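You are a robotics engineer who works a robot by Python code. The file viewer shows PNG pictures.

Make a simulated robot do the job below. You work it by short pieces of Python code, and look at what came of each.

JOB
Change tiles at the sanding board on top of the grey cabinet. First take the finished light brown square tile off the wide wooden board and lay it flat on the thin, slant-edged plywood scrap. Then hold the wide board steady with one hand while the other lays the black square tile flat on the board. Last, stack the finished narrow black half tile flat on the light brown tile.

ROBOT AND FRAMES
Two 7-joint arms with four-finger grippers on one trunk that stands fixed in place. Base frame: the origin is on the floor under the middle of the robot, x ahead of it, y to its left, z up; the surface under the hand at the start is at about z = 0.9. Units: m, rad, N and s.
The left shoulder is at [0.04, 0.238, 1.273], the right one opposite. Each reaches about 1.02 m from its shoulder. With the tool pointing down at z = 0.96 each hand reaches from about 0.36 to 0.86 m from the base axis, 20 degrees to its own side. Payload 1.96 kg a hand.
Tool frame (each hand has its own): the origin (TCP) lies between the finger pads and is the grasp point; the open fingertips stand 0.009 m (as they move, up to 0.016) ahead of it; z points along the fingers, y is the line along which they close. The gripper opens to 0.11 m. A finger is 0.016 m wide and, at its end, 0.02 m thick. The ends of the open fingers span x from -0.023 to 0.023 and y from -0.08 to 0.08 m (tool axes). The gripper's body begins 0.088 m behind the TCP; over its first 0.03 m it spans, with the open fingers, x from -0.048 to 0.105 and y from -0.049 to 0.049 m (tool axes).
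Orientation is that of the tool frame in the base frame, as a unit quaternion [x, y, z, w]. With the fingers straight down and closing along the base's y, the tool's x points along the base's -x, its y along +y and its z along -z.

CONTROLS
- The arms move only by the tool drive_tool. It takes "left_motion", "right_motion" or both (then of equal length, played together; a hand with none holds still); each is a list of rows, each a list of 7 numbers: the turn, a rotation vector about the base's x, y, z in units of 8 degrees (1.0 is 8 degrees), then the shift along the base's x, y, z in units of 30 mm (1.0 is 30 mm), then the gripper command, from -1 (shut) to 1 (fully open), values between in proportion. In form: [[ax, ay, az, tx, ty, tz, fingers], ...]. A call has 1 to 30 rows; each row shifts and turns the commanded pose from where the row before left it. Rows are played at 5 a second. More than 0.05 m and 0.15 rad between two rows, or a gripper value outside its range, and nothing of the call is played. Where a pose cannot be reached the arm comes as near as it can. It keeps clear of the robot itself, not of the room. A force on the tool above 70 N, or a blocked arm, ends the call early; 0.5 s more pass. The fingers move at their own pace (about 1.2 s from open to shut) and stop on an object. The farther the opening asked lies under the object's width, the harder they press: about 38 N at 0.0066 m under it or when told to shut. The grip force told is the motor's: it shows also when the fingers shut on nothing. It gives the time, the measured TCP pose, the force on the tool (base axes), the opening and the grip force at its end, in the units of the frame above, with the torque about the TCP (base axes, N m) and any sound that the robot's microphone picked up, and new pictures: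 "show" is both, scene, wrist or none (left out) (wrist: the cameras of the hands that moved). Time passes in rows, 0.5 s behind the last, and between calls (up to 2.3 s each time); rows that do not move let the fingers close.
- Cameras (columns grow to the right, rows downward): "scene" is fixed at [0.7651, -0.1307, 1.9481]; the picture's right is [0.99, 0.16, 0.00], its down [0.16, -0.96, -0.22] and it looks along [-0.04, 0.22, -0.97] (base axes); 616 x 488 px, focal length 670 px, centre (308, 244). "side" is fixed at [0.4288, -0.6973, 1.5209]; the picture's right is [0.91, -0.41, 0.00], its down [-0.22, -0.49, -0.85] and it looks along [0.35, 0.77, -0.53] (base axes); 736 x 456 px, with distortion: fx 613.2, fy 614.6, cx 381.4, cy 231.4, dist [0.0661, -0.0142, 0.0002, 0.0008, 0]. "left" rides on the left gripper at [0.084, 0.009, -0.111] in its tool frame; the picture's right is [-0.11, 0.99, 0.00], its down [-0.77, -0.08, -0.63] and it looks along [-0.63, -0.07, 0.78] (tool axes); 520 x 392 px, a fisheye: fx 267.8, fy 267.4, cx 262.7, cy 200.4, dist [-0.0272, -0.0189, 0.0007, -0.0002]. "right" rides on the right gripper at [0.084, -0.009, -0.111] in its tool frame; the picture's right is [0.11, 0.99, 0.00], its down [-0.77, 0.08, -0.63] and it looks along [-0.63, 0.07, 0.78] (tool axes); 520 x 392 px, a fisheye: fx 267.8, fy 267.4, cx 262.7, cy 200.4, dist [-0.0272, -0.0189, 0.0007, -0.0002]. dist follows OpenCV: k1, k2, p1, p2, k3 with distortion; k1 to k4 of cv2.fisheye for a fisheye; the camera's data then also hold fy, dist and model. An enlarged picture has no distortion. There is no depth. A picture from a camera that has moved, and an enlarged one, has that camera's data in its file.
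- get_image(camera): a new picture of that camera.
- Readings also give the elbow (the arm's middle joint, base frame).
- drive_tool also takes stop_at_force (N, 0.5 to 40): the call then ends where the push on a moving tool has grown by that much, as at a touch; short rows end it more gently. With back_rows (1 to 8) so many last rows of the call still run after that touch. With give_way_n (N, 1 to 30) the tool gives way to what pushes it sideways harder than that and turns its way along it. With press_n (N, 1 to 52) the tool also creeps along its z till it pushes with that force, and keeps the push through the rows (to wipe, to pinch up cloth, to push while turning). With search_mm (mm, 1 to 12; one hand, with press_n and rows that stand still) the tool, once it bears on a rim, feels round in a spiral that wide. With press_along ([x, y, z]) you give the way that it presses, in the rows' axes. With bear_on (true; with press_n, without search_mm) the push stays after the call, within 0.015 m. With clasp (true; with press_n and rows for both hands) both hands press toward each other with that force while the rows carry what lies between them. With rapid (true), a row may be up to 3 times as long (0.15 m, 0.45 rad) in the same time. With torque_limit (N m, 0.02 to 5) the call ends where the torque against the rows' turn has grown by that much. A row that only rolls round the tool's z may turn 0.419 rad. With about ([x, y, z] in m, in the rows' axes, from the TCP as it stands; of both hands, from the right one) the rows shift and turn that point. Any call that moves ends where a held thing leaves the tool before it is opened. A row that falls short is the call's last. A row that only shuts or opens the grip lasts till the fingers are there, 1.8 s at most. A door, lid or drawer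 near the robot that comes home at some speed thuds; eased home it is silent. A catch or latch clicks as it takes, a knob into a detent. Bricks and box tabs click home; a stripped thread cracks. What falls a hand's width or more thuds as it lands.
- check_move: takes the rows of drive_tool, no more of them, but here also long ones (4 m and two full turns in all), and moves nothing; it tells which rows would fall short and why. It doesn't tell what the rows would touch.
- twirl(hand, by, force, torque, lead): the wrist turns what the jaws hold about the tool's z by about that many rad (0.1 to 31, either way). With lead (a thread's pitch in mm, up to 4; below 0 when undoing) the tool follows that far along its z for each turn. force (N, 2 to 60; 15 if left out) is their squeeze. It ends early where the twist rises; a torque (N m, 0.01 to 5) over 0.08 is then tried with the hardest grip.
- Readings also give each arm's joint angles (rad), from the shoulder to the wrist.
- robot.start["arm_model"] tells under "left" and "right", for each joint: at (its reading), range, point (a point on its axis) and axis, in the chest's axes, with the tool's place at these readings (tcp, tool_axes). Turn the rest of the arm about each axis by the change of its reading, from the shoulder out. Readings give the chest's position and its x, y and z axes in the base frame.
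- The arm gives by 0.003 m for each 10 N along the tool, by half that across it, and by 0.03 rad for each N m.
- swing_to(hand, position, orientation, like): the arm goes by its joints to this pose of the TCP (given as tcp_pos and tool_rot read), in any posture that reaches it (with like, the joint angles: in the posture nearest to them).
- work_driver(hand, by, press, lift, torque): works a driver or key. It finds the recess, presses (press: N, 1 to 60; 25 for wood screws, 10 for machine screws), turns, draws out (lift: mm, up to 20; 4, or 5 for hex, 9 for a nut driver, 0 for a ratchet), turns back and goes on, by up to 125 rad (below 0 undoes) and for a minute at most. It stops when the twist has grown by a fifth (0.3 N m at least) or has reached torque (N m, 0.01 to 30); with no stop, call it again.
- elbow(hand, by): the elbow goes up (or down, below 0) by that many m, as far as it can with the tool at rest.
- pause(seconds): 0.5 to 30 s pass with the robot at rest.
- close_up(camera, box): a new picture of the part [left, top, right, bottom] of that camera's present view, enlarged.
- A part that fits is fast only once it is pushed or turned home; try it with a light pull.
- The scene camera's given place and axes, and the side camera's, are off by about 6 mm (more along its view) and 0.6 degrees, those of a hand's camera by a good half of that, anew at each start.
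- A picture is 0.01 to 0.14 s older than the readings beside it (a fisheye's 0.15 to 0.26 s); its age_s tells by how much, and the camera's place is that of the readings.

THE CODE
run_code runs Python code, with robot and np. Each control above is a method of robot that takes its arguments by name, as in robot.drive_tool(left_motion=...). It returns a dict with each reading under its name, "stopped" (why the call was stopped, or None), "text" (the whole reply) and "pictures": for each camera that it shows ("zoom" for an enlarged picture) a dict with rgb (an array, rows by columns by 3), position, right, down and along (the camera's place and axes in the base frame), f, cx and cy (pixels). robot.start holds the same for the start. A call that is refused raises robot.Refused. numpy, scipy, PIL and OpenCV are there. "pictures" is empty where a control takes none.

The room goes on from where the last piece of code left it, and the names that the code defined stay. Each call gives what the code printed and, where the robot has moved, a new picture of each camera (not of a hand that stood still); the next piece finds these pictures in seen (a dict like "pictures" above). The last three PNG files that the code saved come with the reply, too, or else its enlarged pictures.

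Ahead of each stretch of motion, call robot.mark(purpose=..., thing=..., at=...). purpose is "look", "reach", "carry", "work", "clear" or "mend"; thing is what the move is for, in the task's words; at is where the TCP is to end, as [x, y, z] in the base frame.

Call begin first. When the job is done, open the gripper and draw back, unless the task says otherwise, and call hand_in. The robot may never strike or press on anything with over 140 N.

Request:
begin()

```text
The code runs in /workdir/runs/start0.
clock: 0.0
left_tcp_pos: [0.4842, 0.2101, 1.1412]
left_tool_rot: [-0.045, 0.999, -0.001, 0.0]
left_contact_force: [-0.1, 0.4, 0.7]
left_torque: [0.02, 0.03, -0.02]
left_gripper_width: 0.11
left_grasp_force: 0.1
left_joint angles: [1.731, 0.801, -1.503, 2.105, -2.072, 2.054, -2.426]
left_elbow: [0.3691, 0.5344, 1.3275]
right_tcp_pos: [0.5069, -0.1459, 1.1597]
right_tool_rot: [-0.042, 0.999, 0.001, 0.0]
right_contact_force: [0.5, -0.5, 1.0]
right_torque: [0.01, 0.0, 0.0]
right_gripper_width: 0.11
right_grasp_force: 0.1
right_joint angles: [1.92, 0.63, -1.712, 1.991, -1.868, 1.838, -2.473]
right_elbow: [0.3939, -0.4748, 1.3983]
chest position: [0.0015, -0.0001, 1.2721]
chest axes: [[1.0, 0.0, 0.0], [0.0, 1.0, 0.0], [0.0, 0.0, 1.0]]
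at 0 s; pictures: scene, right, left, side
```

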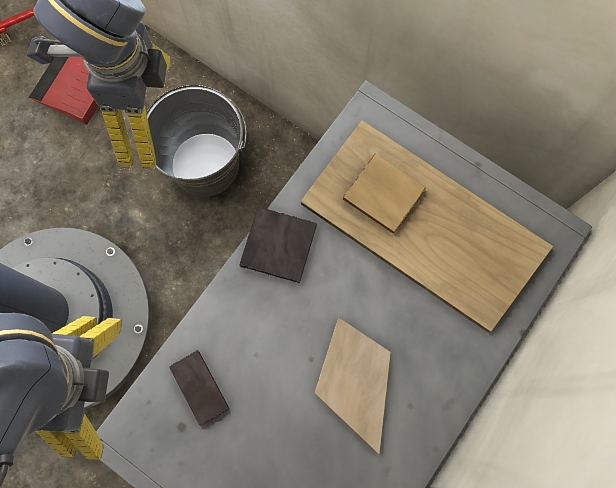

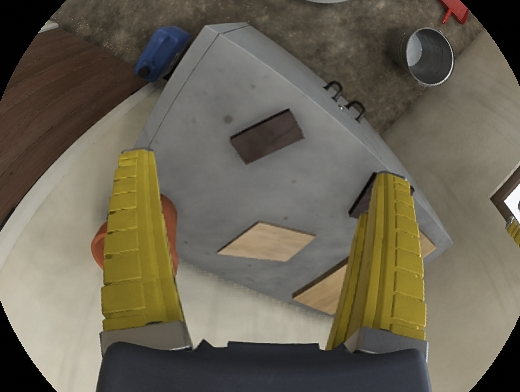

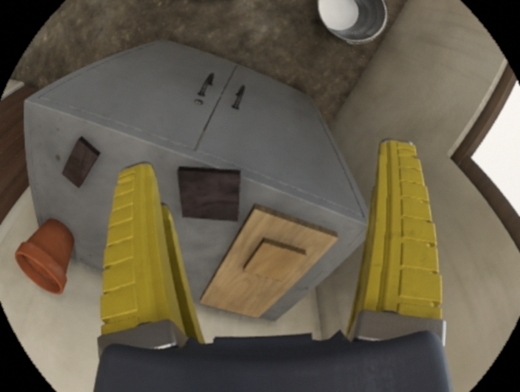

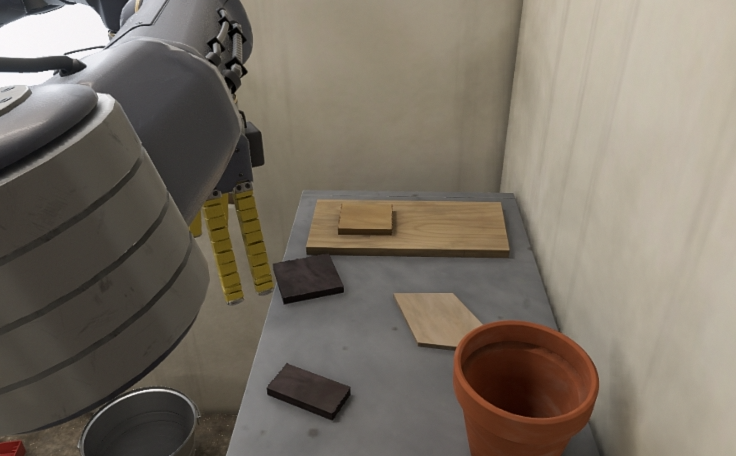

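```python
import pprint
print(robot.start.keys())
print(robot.start['arm_model'])
for k,v in robot.start['pictures'].items():
    print(k,{a:b for a,b in v.items() if a!='rgb'})
from PIL import Image
Z={}
def zoom(name,cam,box):
    r=robot.close_up(camera=cam,box=box)
    p=r['pictures']['zoom']; Z[name]=p
    Image.fromarray(p['rgb']).save(name+'.png')
    print(name,p['rgb'].shape,{a:b for a,b in p.items() if a!='rgb'})
    return p
zoom('s_brown','scene',[325,135,445,245])
zoom('s_black','scene',[220,190,340,300])
zoom('s_half','scene',[140,335,260,445])
```

```text
dict_keys(['stopped', 'text', 'clock', 'left_tcp_pos', 'left_tool_rot', 'left_contact_force', 'left_torque', 'left_gripper_width', 'left_grasp_force', 'left_joint angles', 'left_elbow', 'right_tcp_pos', 'right_tool_rot', 'right_contact_force', 'right_torque', 'right_gripper_width', 'right_grasp_force', 'right_joint angles', 'right_elbow', 'chest position', 'chest axes', 'pictures', 'arm_model'])
{'left': {'at': [1.73137, 0.80058, -1.50343, 2.10469, -2.07101, 2.0539, -2.42548], 'range': [[-1.15192, 2.96706], [-0.40143, 2.56563], [-2.56563, 2.56563], [0.03491, 2.51327], [-2.86234, 2.86234], [-2.86234, 2.86234], [-3.00197, 3.00197]], 'point': [[0.04, 0.1611, 0.0], [0.04, 0.2383, 0.0], [0.1313, 0.3336, 0.0148], [0.3672, 0.5329, 0.0553], [0.4259, 0.4358, 0.0724], [0.4842, 0.2108, 0.0955], [0.4841, 0.2107, 0.0405]], 'axis': [[0.0, -1.0, 0.0], [-0.1599, 0.0, 0.9871], [-0.6873, -0.7178, -0.1114], [0.2073, -0.0469, -0.9772], [-0.2494, 0.9633, -0.0991], [0.508, 0.7021, 0.499], [0.0007, 0.0011, 1.0]], 'slides': [False, False, False, False, False, False, False], 'tcp': [0.484, 0.2105, -0.1323], 'tool_axes': [[-0.996, -0.0896, 0.0008], [-0.0896, 0.996, -0.0011], [-0.0007, -0.0011, -1.0]]}, 'right': {'at': [1.91916, 0.63059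, -1.71199, 1.99125, -1.86733, 1.83783, -2.47296], 'range': [[-1.15192, 2.96706], [-0.40143, 2.56563], [-2.56563, 2.56563], [0.03491, 2.51327], [-2.86234, 2.86234], [-2.86234, 2.86234], [-3.00197, 3.00197]], 'point': [[0.04, -0.1611, 0.0], [0.04, -0.2383, 0.0], [0.1408, -0.3166, 0.0366], [0.3957, -0.4728, 0.1242], [0.4525, -0.3731, 0.1278], [0.5074, -0.1464, 0.1158], [0.5074, -0.1463, 0.0608]], 'axis': [[0.0, -1.0, 0.0], [0.3413, 0.0, -0.9399], [0.7592, -0.5896, 0.2757], [-0.2599, 0.1137, 0.9589], [0.235, 0.9706, -0.0514], [-0.5923, 0.6323, -0.4994], [-0.0002, 0.001, -1.0]], 'slides': [False, False, False, False, False, False, False], 'tcp': [0.5073, -0.1462, -0.112], 'tool_axes': [[-0.9964, -0.0843, 0.0002], [-0.0843, 0.9964, 0.001], [-0.0002, 0.001, -1.0]]}}
scene {'position': array([ 0.7651, -0.1307,  1.9481]), 'right': array([0.9864, 0.1643, 0.    ]), 'down': array([ 0.1601, -0.9612, -0.2246]), 'along': array([-0.0369,  0.2215, -0.9745]), 'f': 670.4, 'cx': 308.0, 'cy': 244.0, 'age_s': 0.042}
right {'position': array([ 0.4249, -0.1623,  1.2725]), 'right': array([-1.892e-01,  9.820e-01,  1.000e-04]), 'down': array([0.7622, 0.1468, 0.6304]), 'along': array([ 0.619 ,  0.1193, -0.7763]), 'f': 267.8, 'cx': 262.7, 'cy': 200.4, 'fy': 267.4, 'dist': array([-0.0272, -0.0189,  0.0007, -0.0002]), 'model': 'fisheye', 'age_s': 0.215}
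left {'position': array([0.4017, 0.2122, 1.2507]), 'right': array([ 1.730e-02,  9.999e-01, -7.000e-04]), 'down': array([ 0.7771, -0.0131,  0.6293]), 'along': array([ 0.6292, -0.0114, -0.7772]), 'f': 267.8, 'cx': 262.7, 'cy': 200.4, 'fy': 267.4, 'dist': array([-0.0272, -0.0189,  0.0007, -0.0002]), 'model': 'fisheye', 'age_s': 0.189}
side {'position': array([ 0.4288, -0.6973,  1.5209]), 'right': array([ 0.91  , -0.4147,  0.    ]), 'down': array([-0.221 , -0.4851, -0.8461]), 'along': array([ 0.3508,  0.7699, -0.533 ]), 'f': 613.2, 'cx': 381.4, 'cy': 231.4, 'fy': 614.6, 'dist': array([ 0.0661, -0.0142,  0.0002,  0.0008,  0.    ]), 'model': 'radial', 'age_s': 0.028}
s_brown (488, 616, 3) {'position': array([ 0.7651, -0.1307,  1.9481]), 'right': array([0.9864, 0.1643, 0.    ]), 'down': array([ 0.1601, -0.9612, -0.2246]), 'along': array([-0.0369,  0.2215, -0.9745]), 'f': 2974.1, 'cx': -33.6, 'cy': 483.6, 'age_s': 0.042}
s_black (488, 616, 3) {'position': array([ 0.7651, -0.1307,  1.9481]), 'right': array([0.9864, 0.1643, 0.    ]), 'down': array([ 0.1601, -0.9612, -0.2246]), 'along': array([-0.0369,  0.2215, -0.9745]), 'f': 2974.1, 'cx': 432.2, 'cy': 239.6, 'age_s': 0.042}
s_half (488, 616, 3) {'position': array([ 0.7651, -0.1307,  1.9481]), 'right': array([0.9864, 0.1643, 0.    ]), 'down': array([ 0.1601, -0.9612, -0.2246]), 'along': array([-0.0369,  0.2215, -0.9745]), 'f': 2974.1, 'cx': 787.1, 'cy': -403.7, 'age_s': 0.042}
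at 0 s; pictures: s_brown.png, s_black.png, s_half.png
```

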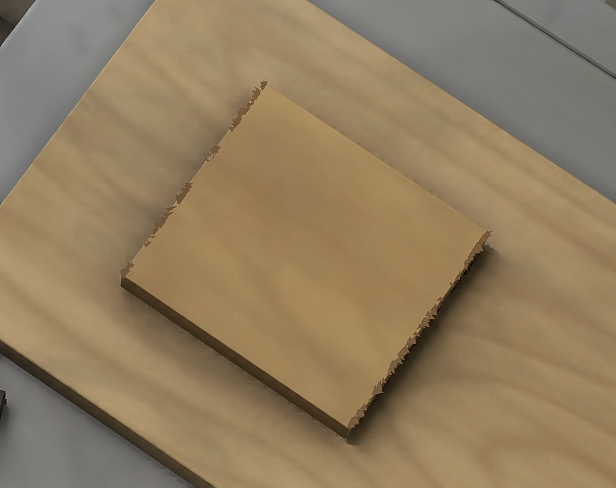

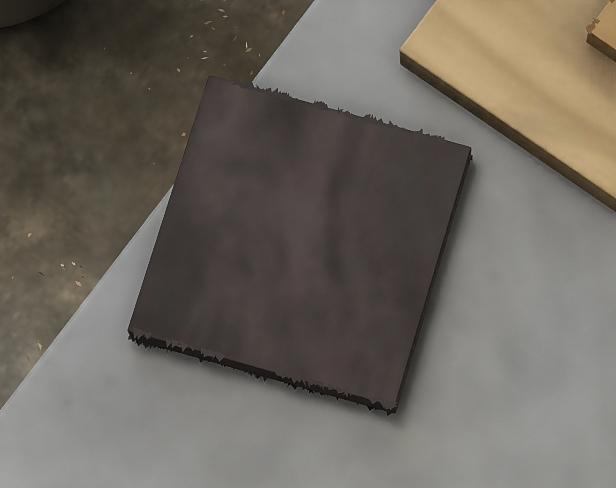

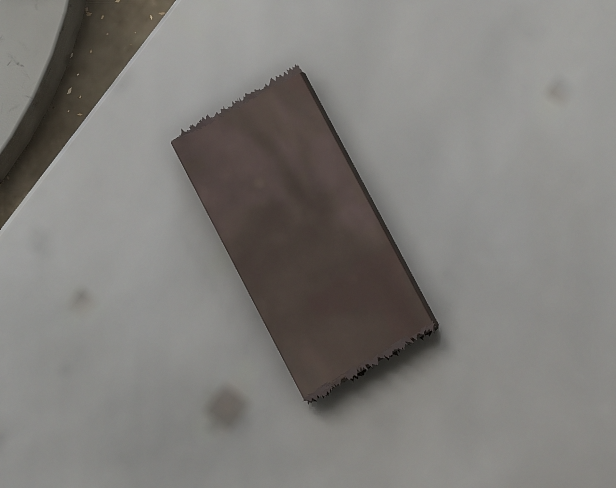

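```python
zoom('d_brown','side',[300,185,420,265])
zoom('d_black','side',[255,240,375,320])
zoom('d_half','side',[250,350,370,430])
```

```text
d_brown (454, 736, 3) {'position': array([ 0.4288, -0.6973,  1.5209]), 'right': array([ 0.91  , -0.4147,  0.    ]), 'down': array([-0.221 , -0.4851, -0.8461]), 'along': array([ 0.3508,  0.7699, -0.533 ]), 'f': 3493.0, 'cx': 489.7, 'cy': 263.4, 'age_s': 0.028}
d_black (454, 736, 3) {'position': array([ 0.4288, -0.6973,  1.5209]), 'right': array([ 0.91  , -0.4147,  0.    ]), 'down': array([-0.221 , -0.4851, -0.8461]), 'along': array([ 0.3508,  0.7699, -0.533 ]), 'f': 3496.6, 'cx': 745.7, 'cy': -49.1, 'age_s': 0.028}
d_half (454, 736, 3) {'position': array([ 0.4288, -0.6973,  1.5209]), 'right': array([ 0.91  , -0.4147,  0.    ]), 'down': array([-0.221 , -0.4851, -0.8461]), 'along': array([ 0.3508,  0.7699, -0.533 ]), 'f': 3521.9, 'cx': 776.1, 'cy': -676.1, 'age_s': 0.028}
at 0 s; pictures: d_brown.png, d_black.png, d_half.png
```

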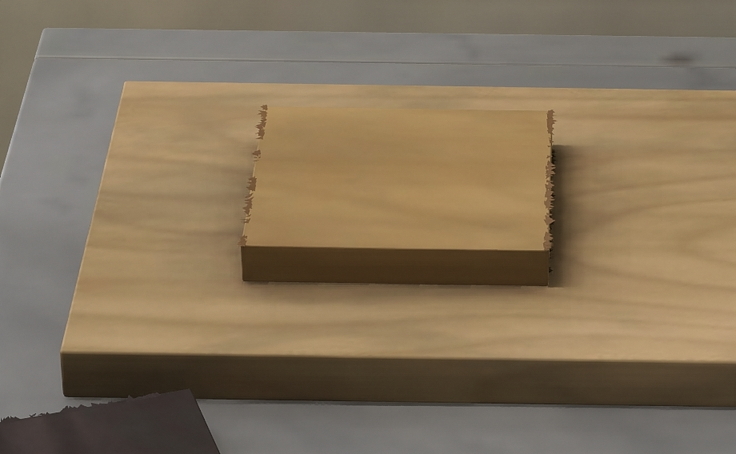

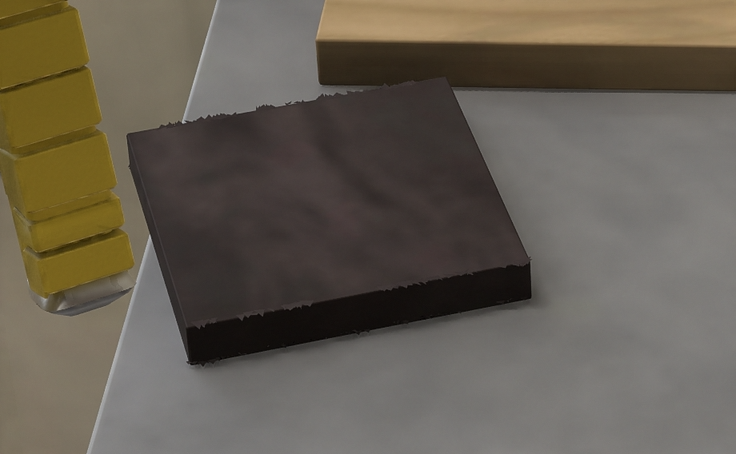

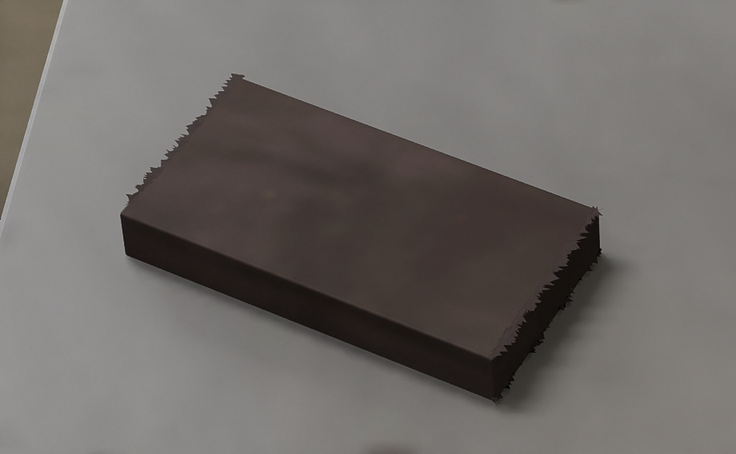

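```python
zoom('s_scrap','scene',[270,310,440,465])
zoom('d_scrap','side',[380,280,500,360])
zoom('s_board','scene',[290,110,570,340])
```

```text
s_scrap (488, 616, 3) {'position': array([ 0.7651, -0.1307,  1.9481]), 'right': array([0.9864, 0.1643, 0.    ]), 'down': array([ 0.1601, -0.9612, -0.2246]), 'along': array([-0.0369,  0.2215, -0.9745]), 'f': 2110.6, 'cx': 160.0, 'cy': -207.8, 'age_s': 0.042}
d_scrap (454, 736, 3) {'position': array([ 0.4288, -0.6973,  1.5209]), 'right': array([ 0.91  , -0.4147,  0.    ]), 'down': array([-0.221 , -0.4851, -0.8461]), 'along': array([ 0.3508,  0.7699, -0.533 ]), 'f': 3500.2, 'cx': 34.5, 'cy': -275.8, 'age_s': 0.028}
s_board (488, 616, 3) {'position': array([ 0.7651, -0.1307,  1.9481]), 'right': array([0.9864, 0.1643, 0.    ]), 'down': array([ 0.1601, -0.9612, -0.2246]), 'along': array([-0.0369,  0.2215, -0.9745]), 'f': 1422.4, 'cx': 49.1, 'cy': 284.3, 'age_s': 0.042}
at 0 s; pictures: s_scrap.png, d_scrap.png, s_board.png
```

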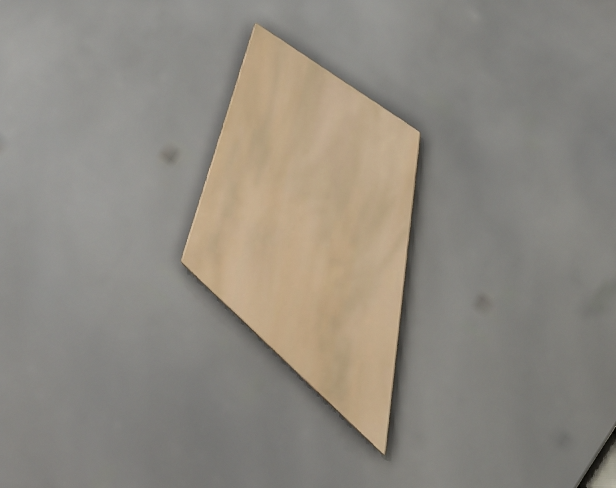

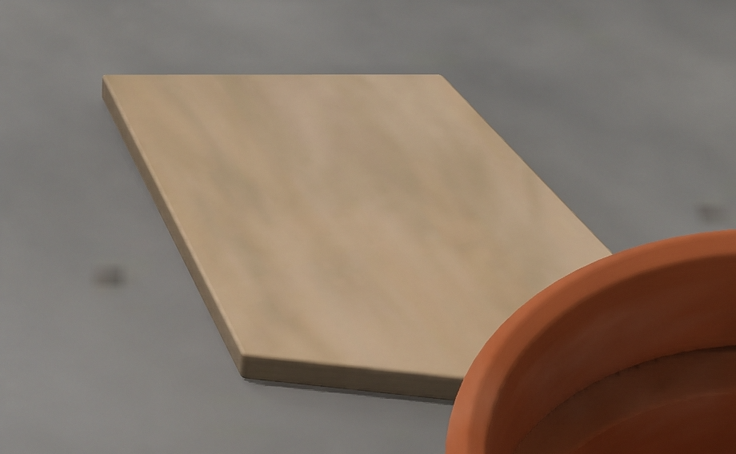

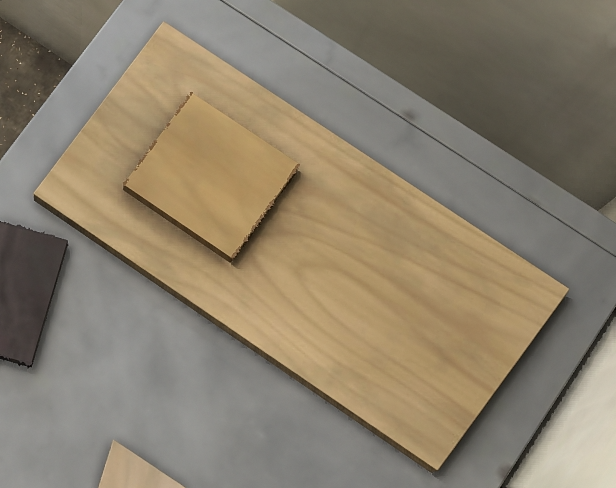

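```python
zoom('d_board','side',[290,160,530,300])
zoom('l_all','left',[165,150,355,330])
zoom('r_all','right',[190,90,360,280])
```

```text
d_board (454, 736, 3) {'position': array([ 0.4288, -0.6973,  1.5209]), 'right': array([ 0.91  , -0.4147,  0.    ]), 'down': array([-0.221 , -0.4851, -0.8461]), 'along': array([ 0.3508,  0.7699, -0.533 ]), 'f': 1886.6, 'cx': 280.8, 'cy': 231.3, 'age_s': 0.028}
l_all (520, 520, 3) {'position': array([0.4017, 0.2122, 1.2507]), 'right': array([ 1.730e-02,  9.999e-01, -7.000e-04]), 'down': array([ 0.7771, -0.0131,  0.6293]), 'along': array([ 0.6292, -0.0114, -0.7772]), 'f': 632.2, 'cx': 268.0, 'cy': 145.2, 'age_s': 0.189}
r_all (520, 520, 3) {'position': array([ 0.4249, -0.1623,  1.2725]), 'right': array([-1.892e-01,  9.820e-01,  1.000e-04]), 'down': array([0.7622, 0.1468, 0.6304]), 'along': array([ 0.619 ,  0.1193, -0.7763]), 'f': 657.9, 'cx': 223.2, 'cy': 306.5, 'age_s': 0.215}
at 0 s; pictures: d_board.png, l_all.png, r_all.png
```

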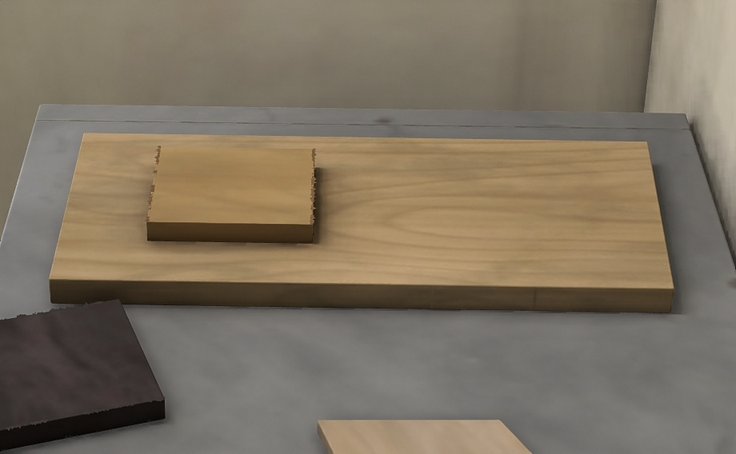

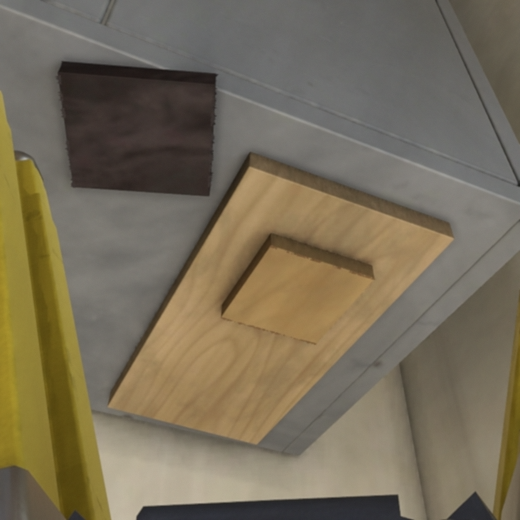

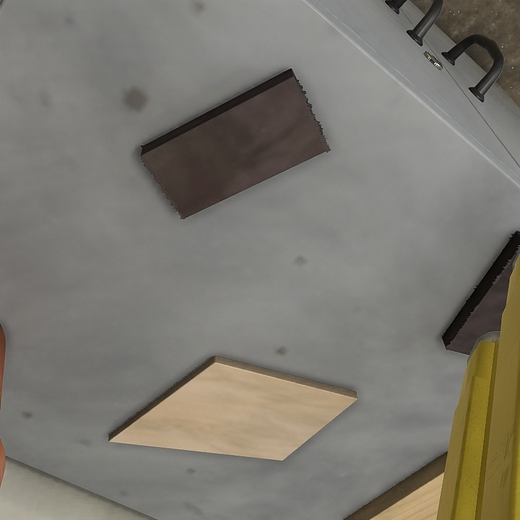

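```python
from scipy.spatial.transform import Rotation as R
from scipy.optimize import least_squares
np.set_printoptions(precision=4,suppress=True,linewidth=150)
obs={
'br':{'s_brown':[(264,84),(488,233),(349,429),(123,276)],'d_brown':[(264,107),(551,112),(548,250),(242,246)],'l_all':[(375,279),(316,344),(222,316),(272,247)]},
'bd':{'s_board':[(163,22),(569,290),(438,470),(34,193)],'d_board':[(84,133),(647,142),(673,289),(50,279)],'l_all':[(453,238),(258,444),(110,406),(250,166)]},
'bk':{'s_black':[(208,75),(471,147),(396,406),(128,330)],'d_black':[(127,134),(446,77),(530,262),(187,327)],'l_all':[(216,84),(209,195),(72,186),(59,72)]},
'hf':{'s_half':[(172,141),(299,68),(432,326),(305,400)],'d_half':[(121,213),(238,76),(598,212),(492,361)],'r_all':[(296,78),(329,150),(183,219),(141,156)]},
'sc':{'s_scrap':[(256,24),(420,132),(385,455),(182,261)],'d_scrap':[(103,75),(441,74),None,(243,355)],'r_all':[(358,397),(283,460),(109,441),(216,362)]},
}
def proj(p,X,d=None):
    M=np.array([p['right'],p['down'],p['along']]); c=np.array(p['position'])
    if d is not None:
        M=(R.from_rotvec(d[3:]).as_matrix()@M.T).T; c=c+d[:3]
    q=(np.asarray(X)-c)@M.T
    return np.stack([p['f']*q[...,0]/q[...,2]+p['cx'],p['f']*q[...,1]/q[...,2]+p['cy']],-1)
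def ray(p,uv,d=None):
    M=np.array([p['right'],p['down'],p['along']]); c=np.array(p['position'])
    if d is not None:
        M=(R.from_rotvec(d[3:]).as_matrix()@M.T).T; c=c+d[:3]
    v=np.array([(uv[0]-p['cx'])/p['f'],(uv[1]-p['cy'])/p['f'],1])@M
    return c,v/np.linalg.norm(v)
def onz(p,uv,z,d=None):
    c,v=ray(p,uv,d); return c+v*(z-c[2])/v[2]
keys=list(obs); cams='sdlr'
X0=np.array([[onz(Z[list(obs[k])[0]],uv,0.9) for uv in obs[k][list(obs[k])[0]]] for k in keys])
def res(x):
    D=x[:24].reshape(4,6); XY=x[24:64].reshape(5,4,2); zz=x[64:]
    r=[]
    for i,k in enumerate(keys):
        for n,l in obs[k].items():
            for j,uv in enumerate(l):
                if uv is None: continue
                r+=list((proj(Z[n],[*XY[i,j],zz[i]],D[cams.index(n[0])])-uv)/(1.5 if n[0] in 'sd' else 1.0))
    for c in range(4):
        s=1 if c<2 else .55
        r+=list(D[c,:3]/(.004*s))+list(D[c,3:]/(.006*s))
    return np.array(r)
s=least_squares(res,np.r_[np.zeros(24),X0[...,:2].ravel(),[.9]*5])
D=s.x[:24].reshape(4,6); XY=s.x[24:64].reshape(5,4,2); zz=s.x[64:]
print(D,s.cost,np.abs(s.fun).max())
cov=np.linalg.inv(s.jac.T@s.jac); print(np.sqrt(np.diag(cov))[24:])
P={}
for i,k in enumerate(keys):
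    P[k]=XY[i]
    e=np.roll(XY[i],-1,0)-XY[i]
    print(k,'z',zz[i],'c',XY[i].mean(0),'\n',XY[i],'\n len',np.linalg.norm(e,axis=1),'ang',np.degrees(np.arctan2(e[:,1],e[:,0])))
# thickness
def thick(n,k,j,uv):
    c,v=ray(Z[n],uv,D[cams.index(n[0])]); t=(P[k][j]-c[:2])@v[:2]/(v[:2]@v[:2]); z=c[2]+t*v[2]
    print(k,'bottom',z,'thick',zz[keys.index(k)]-z)
thick('d_brown','br',3,(243,281));thick('d_brown','bd',3,(64,397));thick('d_board','bd',2,(671,312));thick('d_black','bk',3,(190,362));thick('d_black','bk',2,(531,298));thick('d_half','hf',0,(126,255));thick('d_half','hf',3,(495,400));thick('d_scrap','sc',3,(243,377))
```

```text
[[-0.0026  0.0048  0.0037  0.0127  0.0034  0.001 ]
 [ 0.0066  0.003   0.0016 -0.0004 -0.0022 -0.003 ]
 [ 0.0019 -0.0005 -0.0005 -0.0017 -0.0014 -0.0029]
 [-0.0031 -0.0018 -0.0011 -0.0004  0.0016  0.0015]] 19.55191589068891 2.1095801307871045
[0.0024 0.0024 0.0026 0.0023 0.0024 0.0021 0.0022 0.0021 0.0024 0.0026 0.0035 0.0025 0.0031 0.0021 0.0021 0.0021 0.0019 0.002  0.0021 0.002  0.002
 0.0018 0.0018 0.0018 0.0017 0.0017 0.0017 0.0017 0.0018 0.0017 0.0018 0.0017 0.0022 0.0018 0.0025 0.0019 0.0025 0.0019 0.0021 0.0017 0.0026 0.0027
 0.0026 0.0026 0.0026]
br z 0.9281450494811341 c [0.8267 0.2249] 
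 [[0.8025 0.2873]
 [0.8907 0.2435]
 [0.8509 0.1628]
 [0.7629 0.2061]] 
 len [0.0985 0.09   0.0981 0.0903] ang [ -26.3994 -116.2291  153.8108   63.9979]
bd z 0.9133836207713945 c [0.8988 0.1899] 
 [[0.7728 0.3479]
 [1.105  0.1849]
 [1.0214 0.0342]
 [0.6961 0.1925]] 
 len [0.3701 0.1723 0.3618 0.1733] ang [ -26.1284 -119.0293  154.0609   63.726 ]
bk z 0.9101491186234653 c [0.6722 0.1174] 
 [[0.6283 0.1725]
 [0.7272 0.161 ]
 [0.7161 0.0621]
 [0.6173 0.0741]] 
 len [0.0995 0.0996 0.0995 0.0991] ang [ -6.6351 -96.3953 173.0824  83.6221]
hf z 0.9106055657835535 c [ 0.5921 -0.1239] 
 [[ 0.5417 -0.1008]
 [ 0.5798 -0.0695]
 [ 0.6426 -0.1471]
 [ 0.6045 -0.1782]] 
 len [0.0493 0.0998 0.0492 0.0997] ang [  39.4331  -51.0183 -140.6939  129.041 ]
sc z 0.9051294532421899 c [ 0.826  -0.0708] 
 [[ 0.7853  0.0172]
 [ 0.8734 -0.0223]
 [ 0.8775 -0.1754]
 [ 0.7678 -0.1027]] 
 len [0.0966 0.1532 0.1317 0.1212] ang [-24.1466 -88.4727 146.4609  81.7045]
br bottom 0.9146864882745377 thick 0.013458561206596387
bd bottom 0.8966073888524431 thick 0.01677623191895139
bd bottom 0.8968922242684491 thick 0.0164913965029454
bk bottom 0.897769742526003 thick 0.012379376097462313
bk bottom 0.8971625947836882 thick 0.012986523839777053
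hf bottom 0.8964577446270995 thick 0.014147821156453966
hf bottom 0.8978521850951166 thick 0.0127533806884369
sc bottom 0.8974508129354084 thick 0.007678640306781448
at 0 s; pictures: none, as the robot has not moved
```

```python
zoom('d_fing','side',[170,170,310,320])
zoom('s_fing','scene',[70,70,190,180])
zoom('s_fingR','scene',[0,300,150,480])
```

```text
d_fing (454, 736, 3) {'position': array([ 0.4288, -0.6973,  1.5209]), 'right': array([ 0.91  , -0.4147,  0.    ]), 'down': array([-0.221 , -0.4851, -0.8461]), 'along': array([ 0.3508,  0.7699, -0.533 ]), 'f': 1865.0, 'cx': 795.6, 'cy': 186.1, 'age_s': 0.028}
s_fing (488, 616, 3) {'position': array([ 0.7651, -0.1307,  1.9481]), 'right': array([0.9864, 0.1643, 0.    ]), 'down': array([ 0.1601, -0.9612, -0.2246]), 'along': array([-0.0369,  0.2215, -0.9745]), 'f': 2974.1, 'cx': 1097.7, 'cy': 771.9, 'age_s': 0.042}
s_fingR (488, 616, 3) {'position': array([ 0.7651, -0.1307,  1.9481]), 'right': array([0.9864, 0.1643, 0.    ]), 'down': array([ 0.1601, -0.9612, -0.2246]), 'along': array([-0.0369,  0.2215, -0.9745]), 'f': 1817.5, 'cx': 835.0, 'cy': -151.8, 'age_s': 0.042}
at 0 s; pictures: d_fing.png, s_fing.png, s_fingR.png
```

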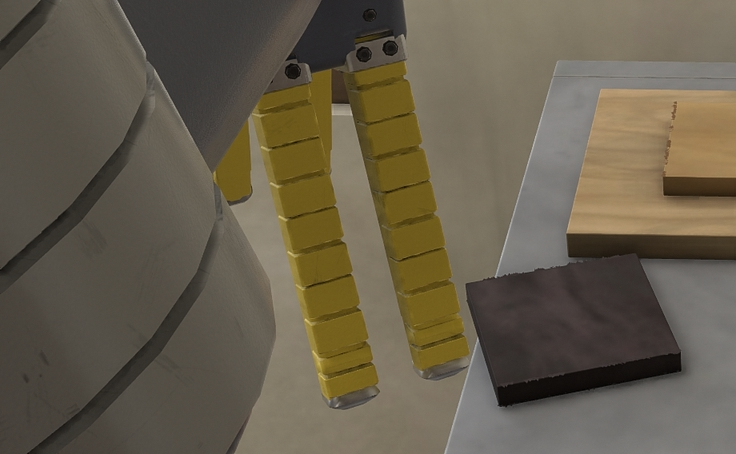

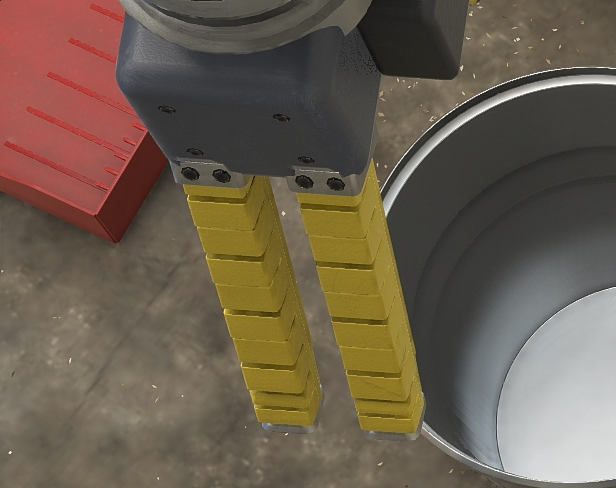

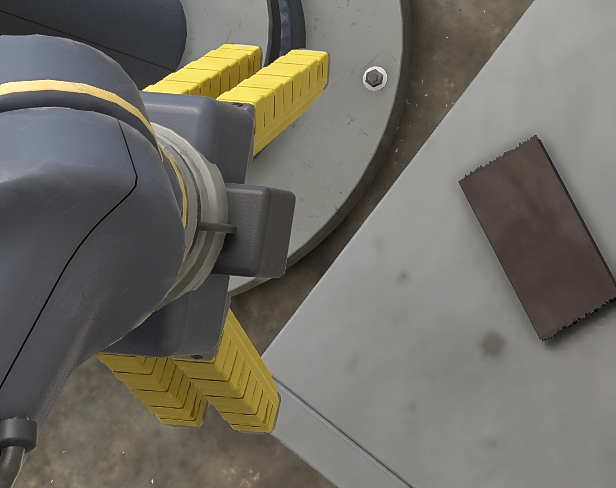

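```python
zoom('d_pot','side',[420,300,640,456])
zoom('l_pot','left',[5,205,105,305])
zoom('r_fing','right',[80,110,440,380])
```

```text
d_pot (454, 736, 3) {'position': array([ 0.4288, -0.6973,  1.5209]), 'right': array([ 0.91  , -0.4147,  0.    ]), 'down': array([-0.221 , -0.4851, -0.8461]), 'along': array([ 0.3508,  0.7699, -0.533 ]), 'f': 1803.8, 'cx': -63.8, 'cy': -198.9, 'age_s': 0.028}
l_pot (520, 520, 3) {'position': array([0.4017, 0.2122, 1.2507]), 'right': array([ 0.0173,  0.9999, -0.0007]), 'down': array([ 0.7771, -0.0131,  0.6293]), 'along': array([ 0.6292, -0.0114, -0.7772]), 'f': 445.1, 'cx': 821.7, 'cy': 88.3, 'age_s': 0.189}
r_fing (520, 520, 3) {'position': array([ 0.4249, -0.1623,  1.2725]), 'right': array([-0.1892,  0.982 ,  0.0001]), 'down': array([0.7622, 0.1468, 0.6304]), 'along': array([ 0.619 ,  0.1193, -0.7763]), 'f': 238.6, 'cx': 266.6, 'cy': 180.8, 'age_s': 0.215}
at 0 s; pictures: d_pot.png, l_pot.png, r_fing.png
```

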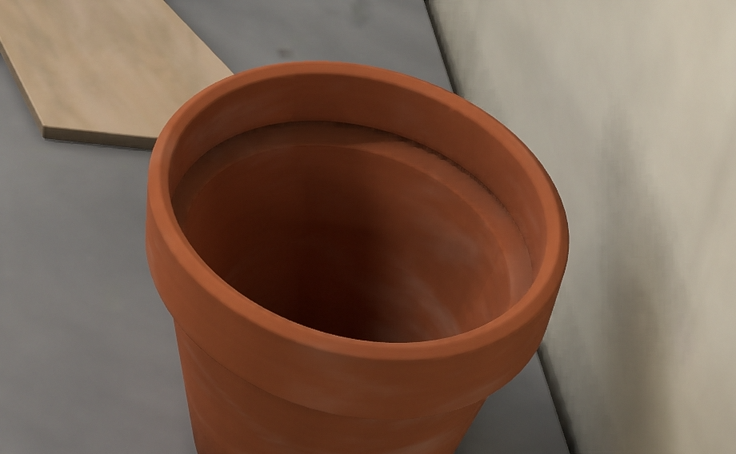

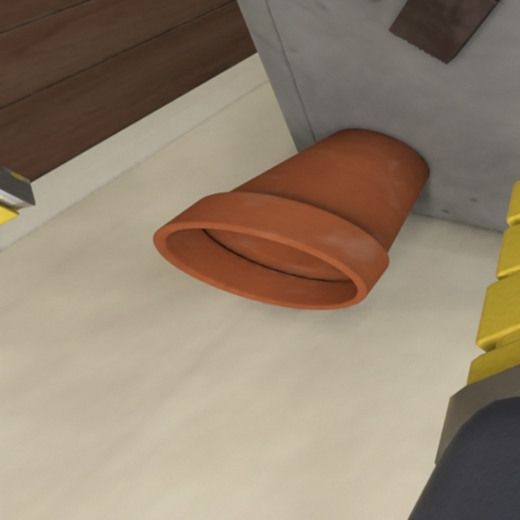

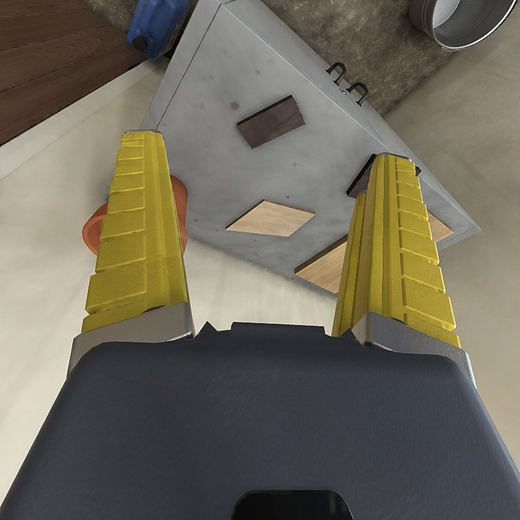

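```python
def tri(lst):
    A=np.zeros((3,3));b=np.zeros(3)
    for c,v in lst:
        M=np.eye(3)-np.outer(v,v);A+=M;b+=M@c
    return np.linalg.solve(A,b)
rr=lambda n,uv: ray(Z[n],uv,D[cams.index(n[0])])
print('pot rim',tri([rr('d_pot',(357,200)),rr('l_pot',(270,267))]))
S0=robot.start['pictures']['scene']
print('wall foot',onz(S0,(150,30),0,D[0]),onz(S0,(318,140),0,D[0]))
print('cab',[onz(S0,uv,.897,D[0]) for uv in [(366,80),(592,227),(428,487),(97,432)]])
def Rt(yaw,lean):
    # tool x points to azimuth yaw; fingers lean toward that azimuth
    a=np.radians(yaw);t=np.radians(lean);h=np.array([np.cos(a),np.sin(a),0]);up=np.array([0,0,1.])
    z=np.sin(t)*h-np.cos(t)*up;x=np.cos(t)*h+np.sin(t)*up
    return R.from_matrix(np.c_[x,np.cross(z,x),z])
last=dict(robot.start)
def pose(h): return np.array(last[h+'_tcp_pos']),R.from_quat(last[h+'_tool_rot'])
def yl(h):
    M=pose(h)[1].as_matrix(); y=M[:,1]; a=np.arctan2(y[1],y[0])+np.pi/2
    return np.degrees(a),np.degrees(np.arctan2(M[0,2]*np.cos(a)+M[1,2]*np.sin(a),-M[2,2])),np.degrees(np.arcsin(y[2]))
def torows(p0,R0,ps,Rs,gs):
    rows=[]
    for p,Q,g in zip(ps,Rs,gs):
        rows.append([*map(float,(Q*R0.inv()).as_rotvec()/np.radians(8)),*map(float,(np.array(p)-p0)/.03),float(g)]);p0=np.array(p);R0=Q
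    return rows
def chk(h,wps,n=None):
    p0,R0=pose(h)
    rows=torows(p0,R0,[w[0] for w in wps],[Rt(w[1],w[2]) for w in wps],[1]*len(wps))
    return robot.check_move(**{h+'_motion':rows})['text']
print(yl('left'),yl('right'))
print('A',chk('left',[([.82,.228,.99],154,-17),([.827,.225,.933],154,-17),([.826,-.06,.925],175,-17)]))
for L in (12,15,17,19,21):
    print('B',L,chk('left',[([.65,.22,1.08],260,L/2),([.82,.228,.99],334,L),([.827,.225,.933],334,L),([.827,.225,.98],334,L),([.826,-.06,.97],352,L),([.826,-.06,.925],352,L)]))
```

```text
pot rim [ 0.7856 -0.3122  1.0343]
wall foot [0.0562 0.9654 0.    ] [0.6569 0.6778 0.    ]
cab [array([0.769 , 0.4312, 0.897 ]), array([1.1701, 0.2324, 0.897 ]), array([ 0.9561, -0.2096,  0.897 ]), array([ 0.4515, -0.2143,  0.897 ])]
(np.float64(185.15830015176766), np.float64(0.005156501521816302), np.float64(-0.1144739528318547)) (np.float64(184.8148324989782), np.float64(-0.004813991180667692), np.float64(0.11450383756634255))
A left hand would fall short: row 1, 2, 3 (row 1: joint 7 at its end (1 is at the shoulder); short by 0.09 m and 0.14 rad; another posture of the arm reaches the last pose)
B 12 left hand would fall short: row 5, 6 (row 5: the arm is stretched; short by 0.025 m and 0.035 rad; no clear posture reaches the last pose from here; it does with the tool turned by [-0.07, -0.524, 0.0] rad about the base axes)
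B 15 left hand would fall short: row 6 (row 6: the arm is stretched; short by 0.023 m and 0.0 rad; no clear posture reaches the last pose from here; it does with the tool turned by [-0.07, -0.524, 0.0] rad about the base axes)
B 17 every row is in reach
B 19 every row is in reach
B 21 every row is in reach
at 0 s; pictures: scene, side
```

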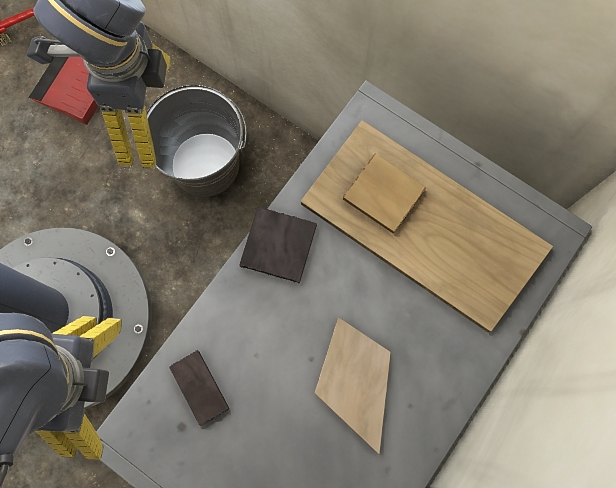

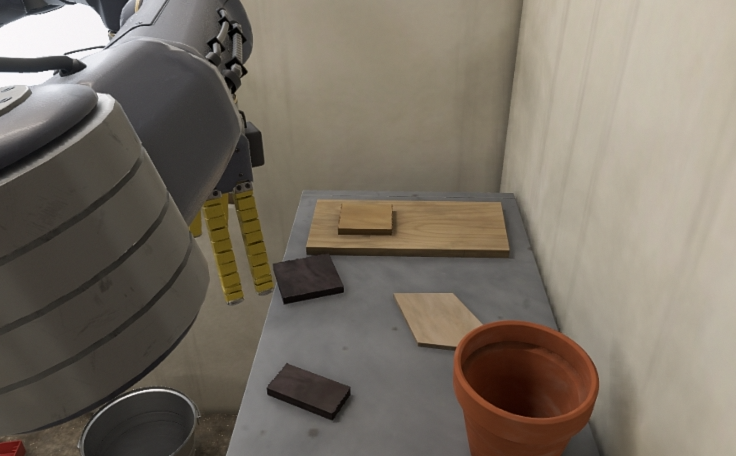

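```python
import cv2
def rect(c,yaw,a,b):
    t=np.radians(yaw);u=np.array([np.cos(t),np.sin(t)]);v=np.array([-u[1],u[0]])
    return np.array([np.array(c)+i*a/2*u+j*b/2*v for i,j in[(1,1),(-1,1),(-1,-1),(1,-1)]])
def cover(c,yaw):
    a,_=cv2.intersectConvexConvex((rect(c,yaw,.098,.09)*1000).astype('f4'),(P['sc']*1000).astype('f4'));return a/(98*90)
m=cv2.moments((P['sc']*1000).astype('f4'));print('centroid',m['m10']/m['m00'],m['m01']/m['m00'])
for yaw in(-26,-15,-10,-5,0):
    b=max((cover((x,y),yaw),x,y) for x in np.arange(.81,.84,.001) for y in np.arange(-.09,-.03,.001));print(yaw,np.array(b))
for L in (15,16,17,18):
  for yaw in (345,350):
    out=[]
    for x in (.82,.826,.83,.835):
        t=chk('left',[([.65,.22,1.08],260,L/2),([.827,.225,.97],334,L),([x,-.062,.945],yaw,L),([x,-.062,.921],yaw,L)]);out.append('ok' if 'every' in t else 'no')
    print(L,yaw,out)
def B(s,t):
    u=np.array([np.cos(np.radians(-26)),np.sin(np.radians(-26))]);return P['bd'][3]+s*u+t*np.array([-u[1],u[0]])
for s_,t_ in((.17,.03),(.19,.03),(.21,.03)):
  for L in (45,50,55,60):
    c=B(s_,t_);print(s_,t_,c,L,chk('right',[([.6,-.1,1.12],100,10),([.8,.05,1.02],24,L),([*c,.96],24,L),([*c,.93],24,L)])[:110])
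for s_ in(.06,.075,.09):
    c=B(s_,.1);print(s_,c,chk('left',[([.65,.22,1.08],260,0),([.672,.117,.91],353.5,0),([*c,.96],334,0),([*c,.925],334,0)])[:110])
for L in (5,8,10,12):
    print(L,chk('right',[([.6,-.1,1.12],100,10),([.8,.05,1.02],24,50),([.592,-.124,.98],-51,L),([.592,-.124,.915],-51,L),([.826,-.062,.97],-10,L),([.826,-.062,.935],-10,L)])[:150])
```

```text
centroid 827.1130963141879 -74.0983988762696
-26 [ 0.9633  0.824  -0.081 ]
-15 [ 0.9798  0.823  -0.073 ]
-10 [ 0.9906  0.823  -0.068 ]
-5 [ 0.9933  0.824  -0.067 ]
0 [ 0.9931  0.825  -0.067 ]
15 345 ['ok', 'no', 'no', 'no']
15 350 ['ok', 'no', 'no', 'no']
16 345 ['ok', 'ok', 'no', 'no']
16 350 ['ok', 'ok', 'no', 'no']
17 345 ['ok', 'ok', 'ok', 'no']
17 350 ['ok', 'ok', 'ok', 'no']
18 345 ['ok', 'ok', 'ok', 'ok']
18 350 ['ok', 'ok', 'ok', 'no']
0.17 0.03 [0.862  0.1449] 45 every row is in reach
0.17 0.03 [0.862  0.1449] 50 every row is in reach
0.17 0.03 [0.862  0.1449] 55 every row is in reach
0.17 0.03 [0.862  0.1449] 60 right hand would fall short: row 2, 3 (row 2: joint 5 at its end (1 is at the shoulder); short by 0.013 m and 
0.19 0.03 [0.88   0.1362] 45 every row is in reach
0.19 0.03 [0.88   0.1362] 50 every row is in reach
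0.19 0.03 [0.88   0.1362] 55 every row is in reach
0.19 0.03 [0.88   0.1362] 60 right hand would fall short: row 2, 3 (row 2: joint 5 at its end (1 is at the shoulder); short by 0.013 m and 
0.21 0.03 [0.898  0.1274] 45 right hand would fall short: row 4 (row 4: the arm is stretched; short by 0.009 m and 0.0 rad; no clear postur
0.21 0.03 [0.898  0.1274] 50 every row is in reach
0.21 0.03 [0.898  0.1274] 55 every row is in reach
0.21 0.03 [0.898  0.1274] 60 right hand would fall short: row 2, 3 (row 2: joint 5 at its end (1 is at the shoulder); short by 0.013 m and 
0.06 [0.7938 0.2561] every row is in reach
0.075 [0.8073 0.2495] every row is in reach
0.09 [0.8208 0.2429] every row is in reach
5 right hand would fall short: row 5, 6 (row 5: the arm is stretched; short by 0.005 m and 0.017 rad; no clear posture reaches the last pose from here; 
8 every row is in reach
10 every row is in reach
12 every row is in reach
at 0 s; pictures: scene, side
```

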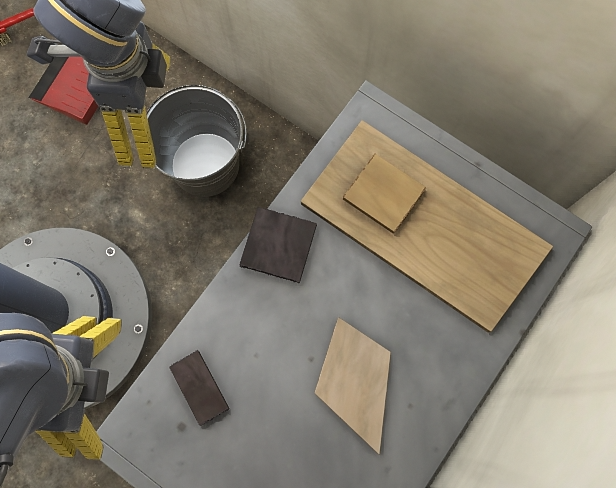

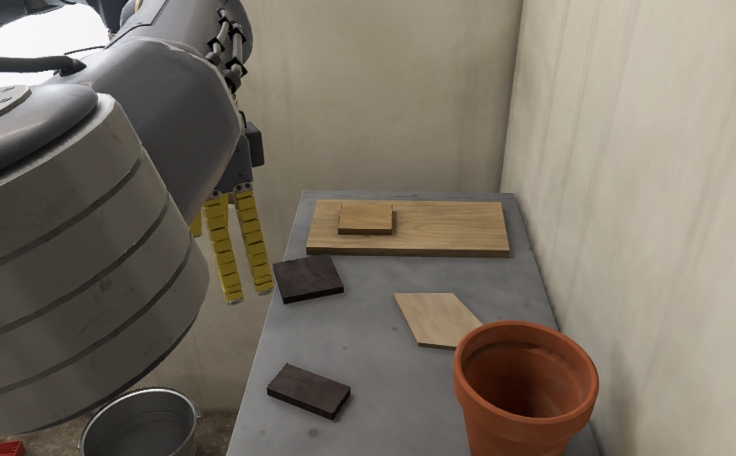

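```python
from scipy.special import comb
def G(w): return float(np.clip(w/.11*2-1,-1,1))
def ease(n,ramp=.3):
    t=np.linspace(0,1,2001);v=np.minimum(1,np.minimum(t,1-t)/ramp);v=np.sin(v*np.pi/2);s=np.cumsum(v);s/=s[-1]
    return np.interp(np.arange(1,n+1)/n,t,s)
def plan(h,ctrl,g,n=None,vmax=.035,wmax=.135,ramp=.3):
    # Bezier from the present pose by control points (x,y,z,yaw,lean)
    p0,R0=pose(h);y0,l0,_=yl(h);C=np.array(ctrl,float)
    y0+=360*np.round((C[0,3]-y0)/360);C=np.vstack([[*p0,y0,l0],C]);k=len(C)-1
    u=np.linspace(0,1,400)[:,None];Q=sum(comb(k,i)*u**i*(1-u)**(k-i)*C[i] for i in range(k+1))
    d=np.diff(Q,axis=0);ds=np.maximum(np.linalg.norm(d[:,:3],axis=1)/vmax,np.radians(np.linalg.norm(d[:,3:],axis=1))/wmax)+1e-9
    s=np.r_[0,np.cumsum(ds)]
    if n is None:
        n=2
        while np.diff(np.r_[0,ease(n,ramp)]).max()*s[-1]>1: n+=1
    e=ease(n,ramp);W=np.array([np.interp(e*s[-1],s,Q[:,j]) for j in range(5)]).T
    err=(R0*Rt(y0,l0).inv()).as_rotvec()
    Rs=[R.from_rotvec(err*(1-a))*Rt(w[3],w[4]) for a,w in zip(e,W)]
    gs=[g]*n if np.isscalar(g) else g[0]+(g[1]-g[0])*np.minimum(1,e/.8)
    return torows(p0,R0,W[:,:3],Rs,gs)
def report(r,hs):
    last.update(r);print('stopped:',r['stopped'],'clock',r['clock'],{k:v for k,v in r.items() if 'sound' in k})
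    for h in hs: print(h,np.array(r[h+'_tcp_pos']),np.round(yl(h),2),'F',r[h+'_contact_force'],'T',r[h+'_torque'],'w',r[h+'_gripper_width'],'grip',r[h+'_grasp_force'],'q',r[h+'_joint angles'],'elbow',r[h+'_elbow'])
def drive(h,rows,**k):
    r=robot.drive_tool(**{h+'_motion':rows},**k);report(r,[h]);return r
c=P['br'].mean(0)
rows=plan('left',[[.70,.225,1.12,275,8],[c[0]-.012,c[1]+.004,1.05,333.8,17],[c[0]-.004,c[1]+.002,.975,333.8,17]],1.0,ramp=.22)
print(len(rows));t=robot.check_move(left_motion=rows)['text'];print(t)
if 'every' in t and len(rows)<=30:
    robot.mark(purpose='reach',thing='light brown square tile',at=[float(c[0]),float(c[1]),.933])
    r=drive('left',rows)
    zoom('l1','left',[110,20,410,320]);zoom('d1','side',[290,140,450,260])
```

```text
24
every row is in reach
stopped: None clock 5.2 {}
left [0.8234 0.2272 0.9745] [-26.21  17.16   0.14] F [0.9, -0.8, -0.4] T [0.0, 0.03, -0.01] w 0.11 grip 0.0 q [1.279, 0.408, -1.115, 0.967, -2.482, 1.658, -0.485] elbow [0.4468, 0.3851, 1.1665]
l1 (520, 520, 3) {'position': array([0.8634, 0.1976, 1.1052]), 'right': array([-0.532 , -0.8463, -0.0256]), 'down': array([-0.7907,  0.4858,  0.3725]), 'along': array([-0.3028,  0.2184, -0.9277]), 'f': 317.3, 'cx': 266.6, 'cy': 328.3, 'age_s': 0.211}
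d1 (454, 736, 3) {'position': array([ 0.4288, -0.6973,  1.5209]), 'right': array([ 0.91  , -0.4147,  0.    ]), 'down': array([-0.221 , -0.4851, -0.8461]), 'along': array([ 0.3508,  0.7699, -0.533 ]), 'f': 2330.3, 'cx': 411.3, 'cy': 345.9, 'age_s': 0.017}
at 5 s; pictures: scene, left, side, l1.png, d1.png
```

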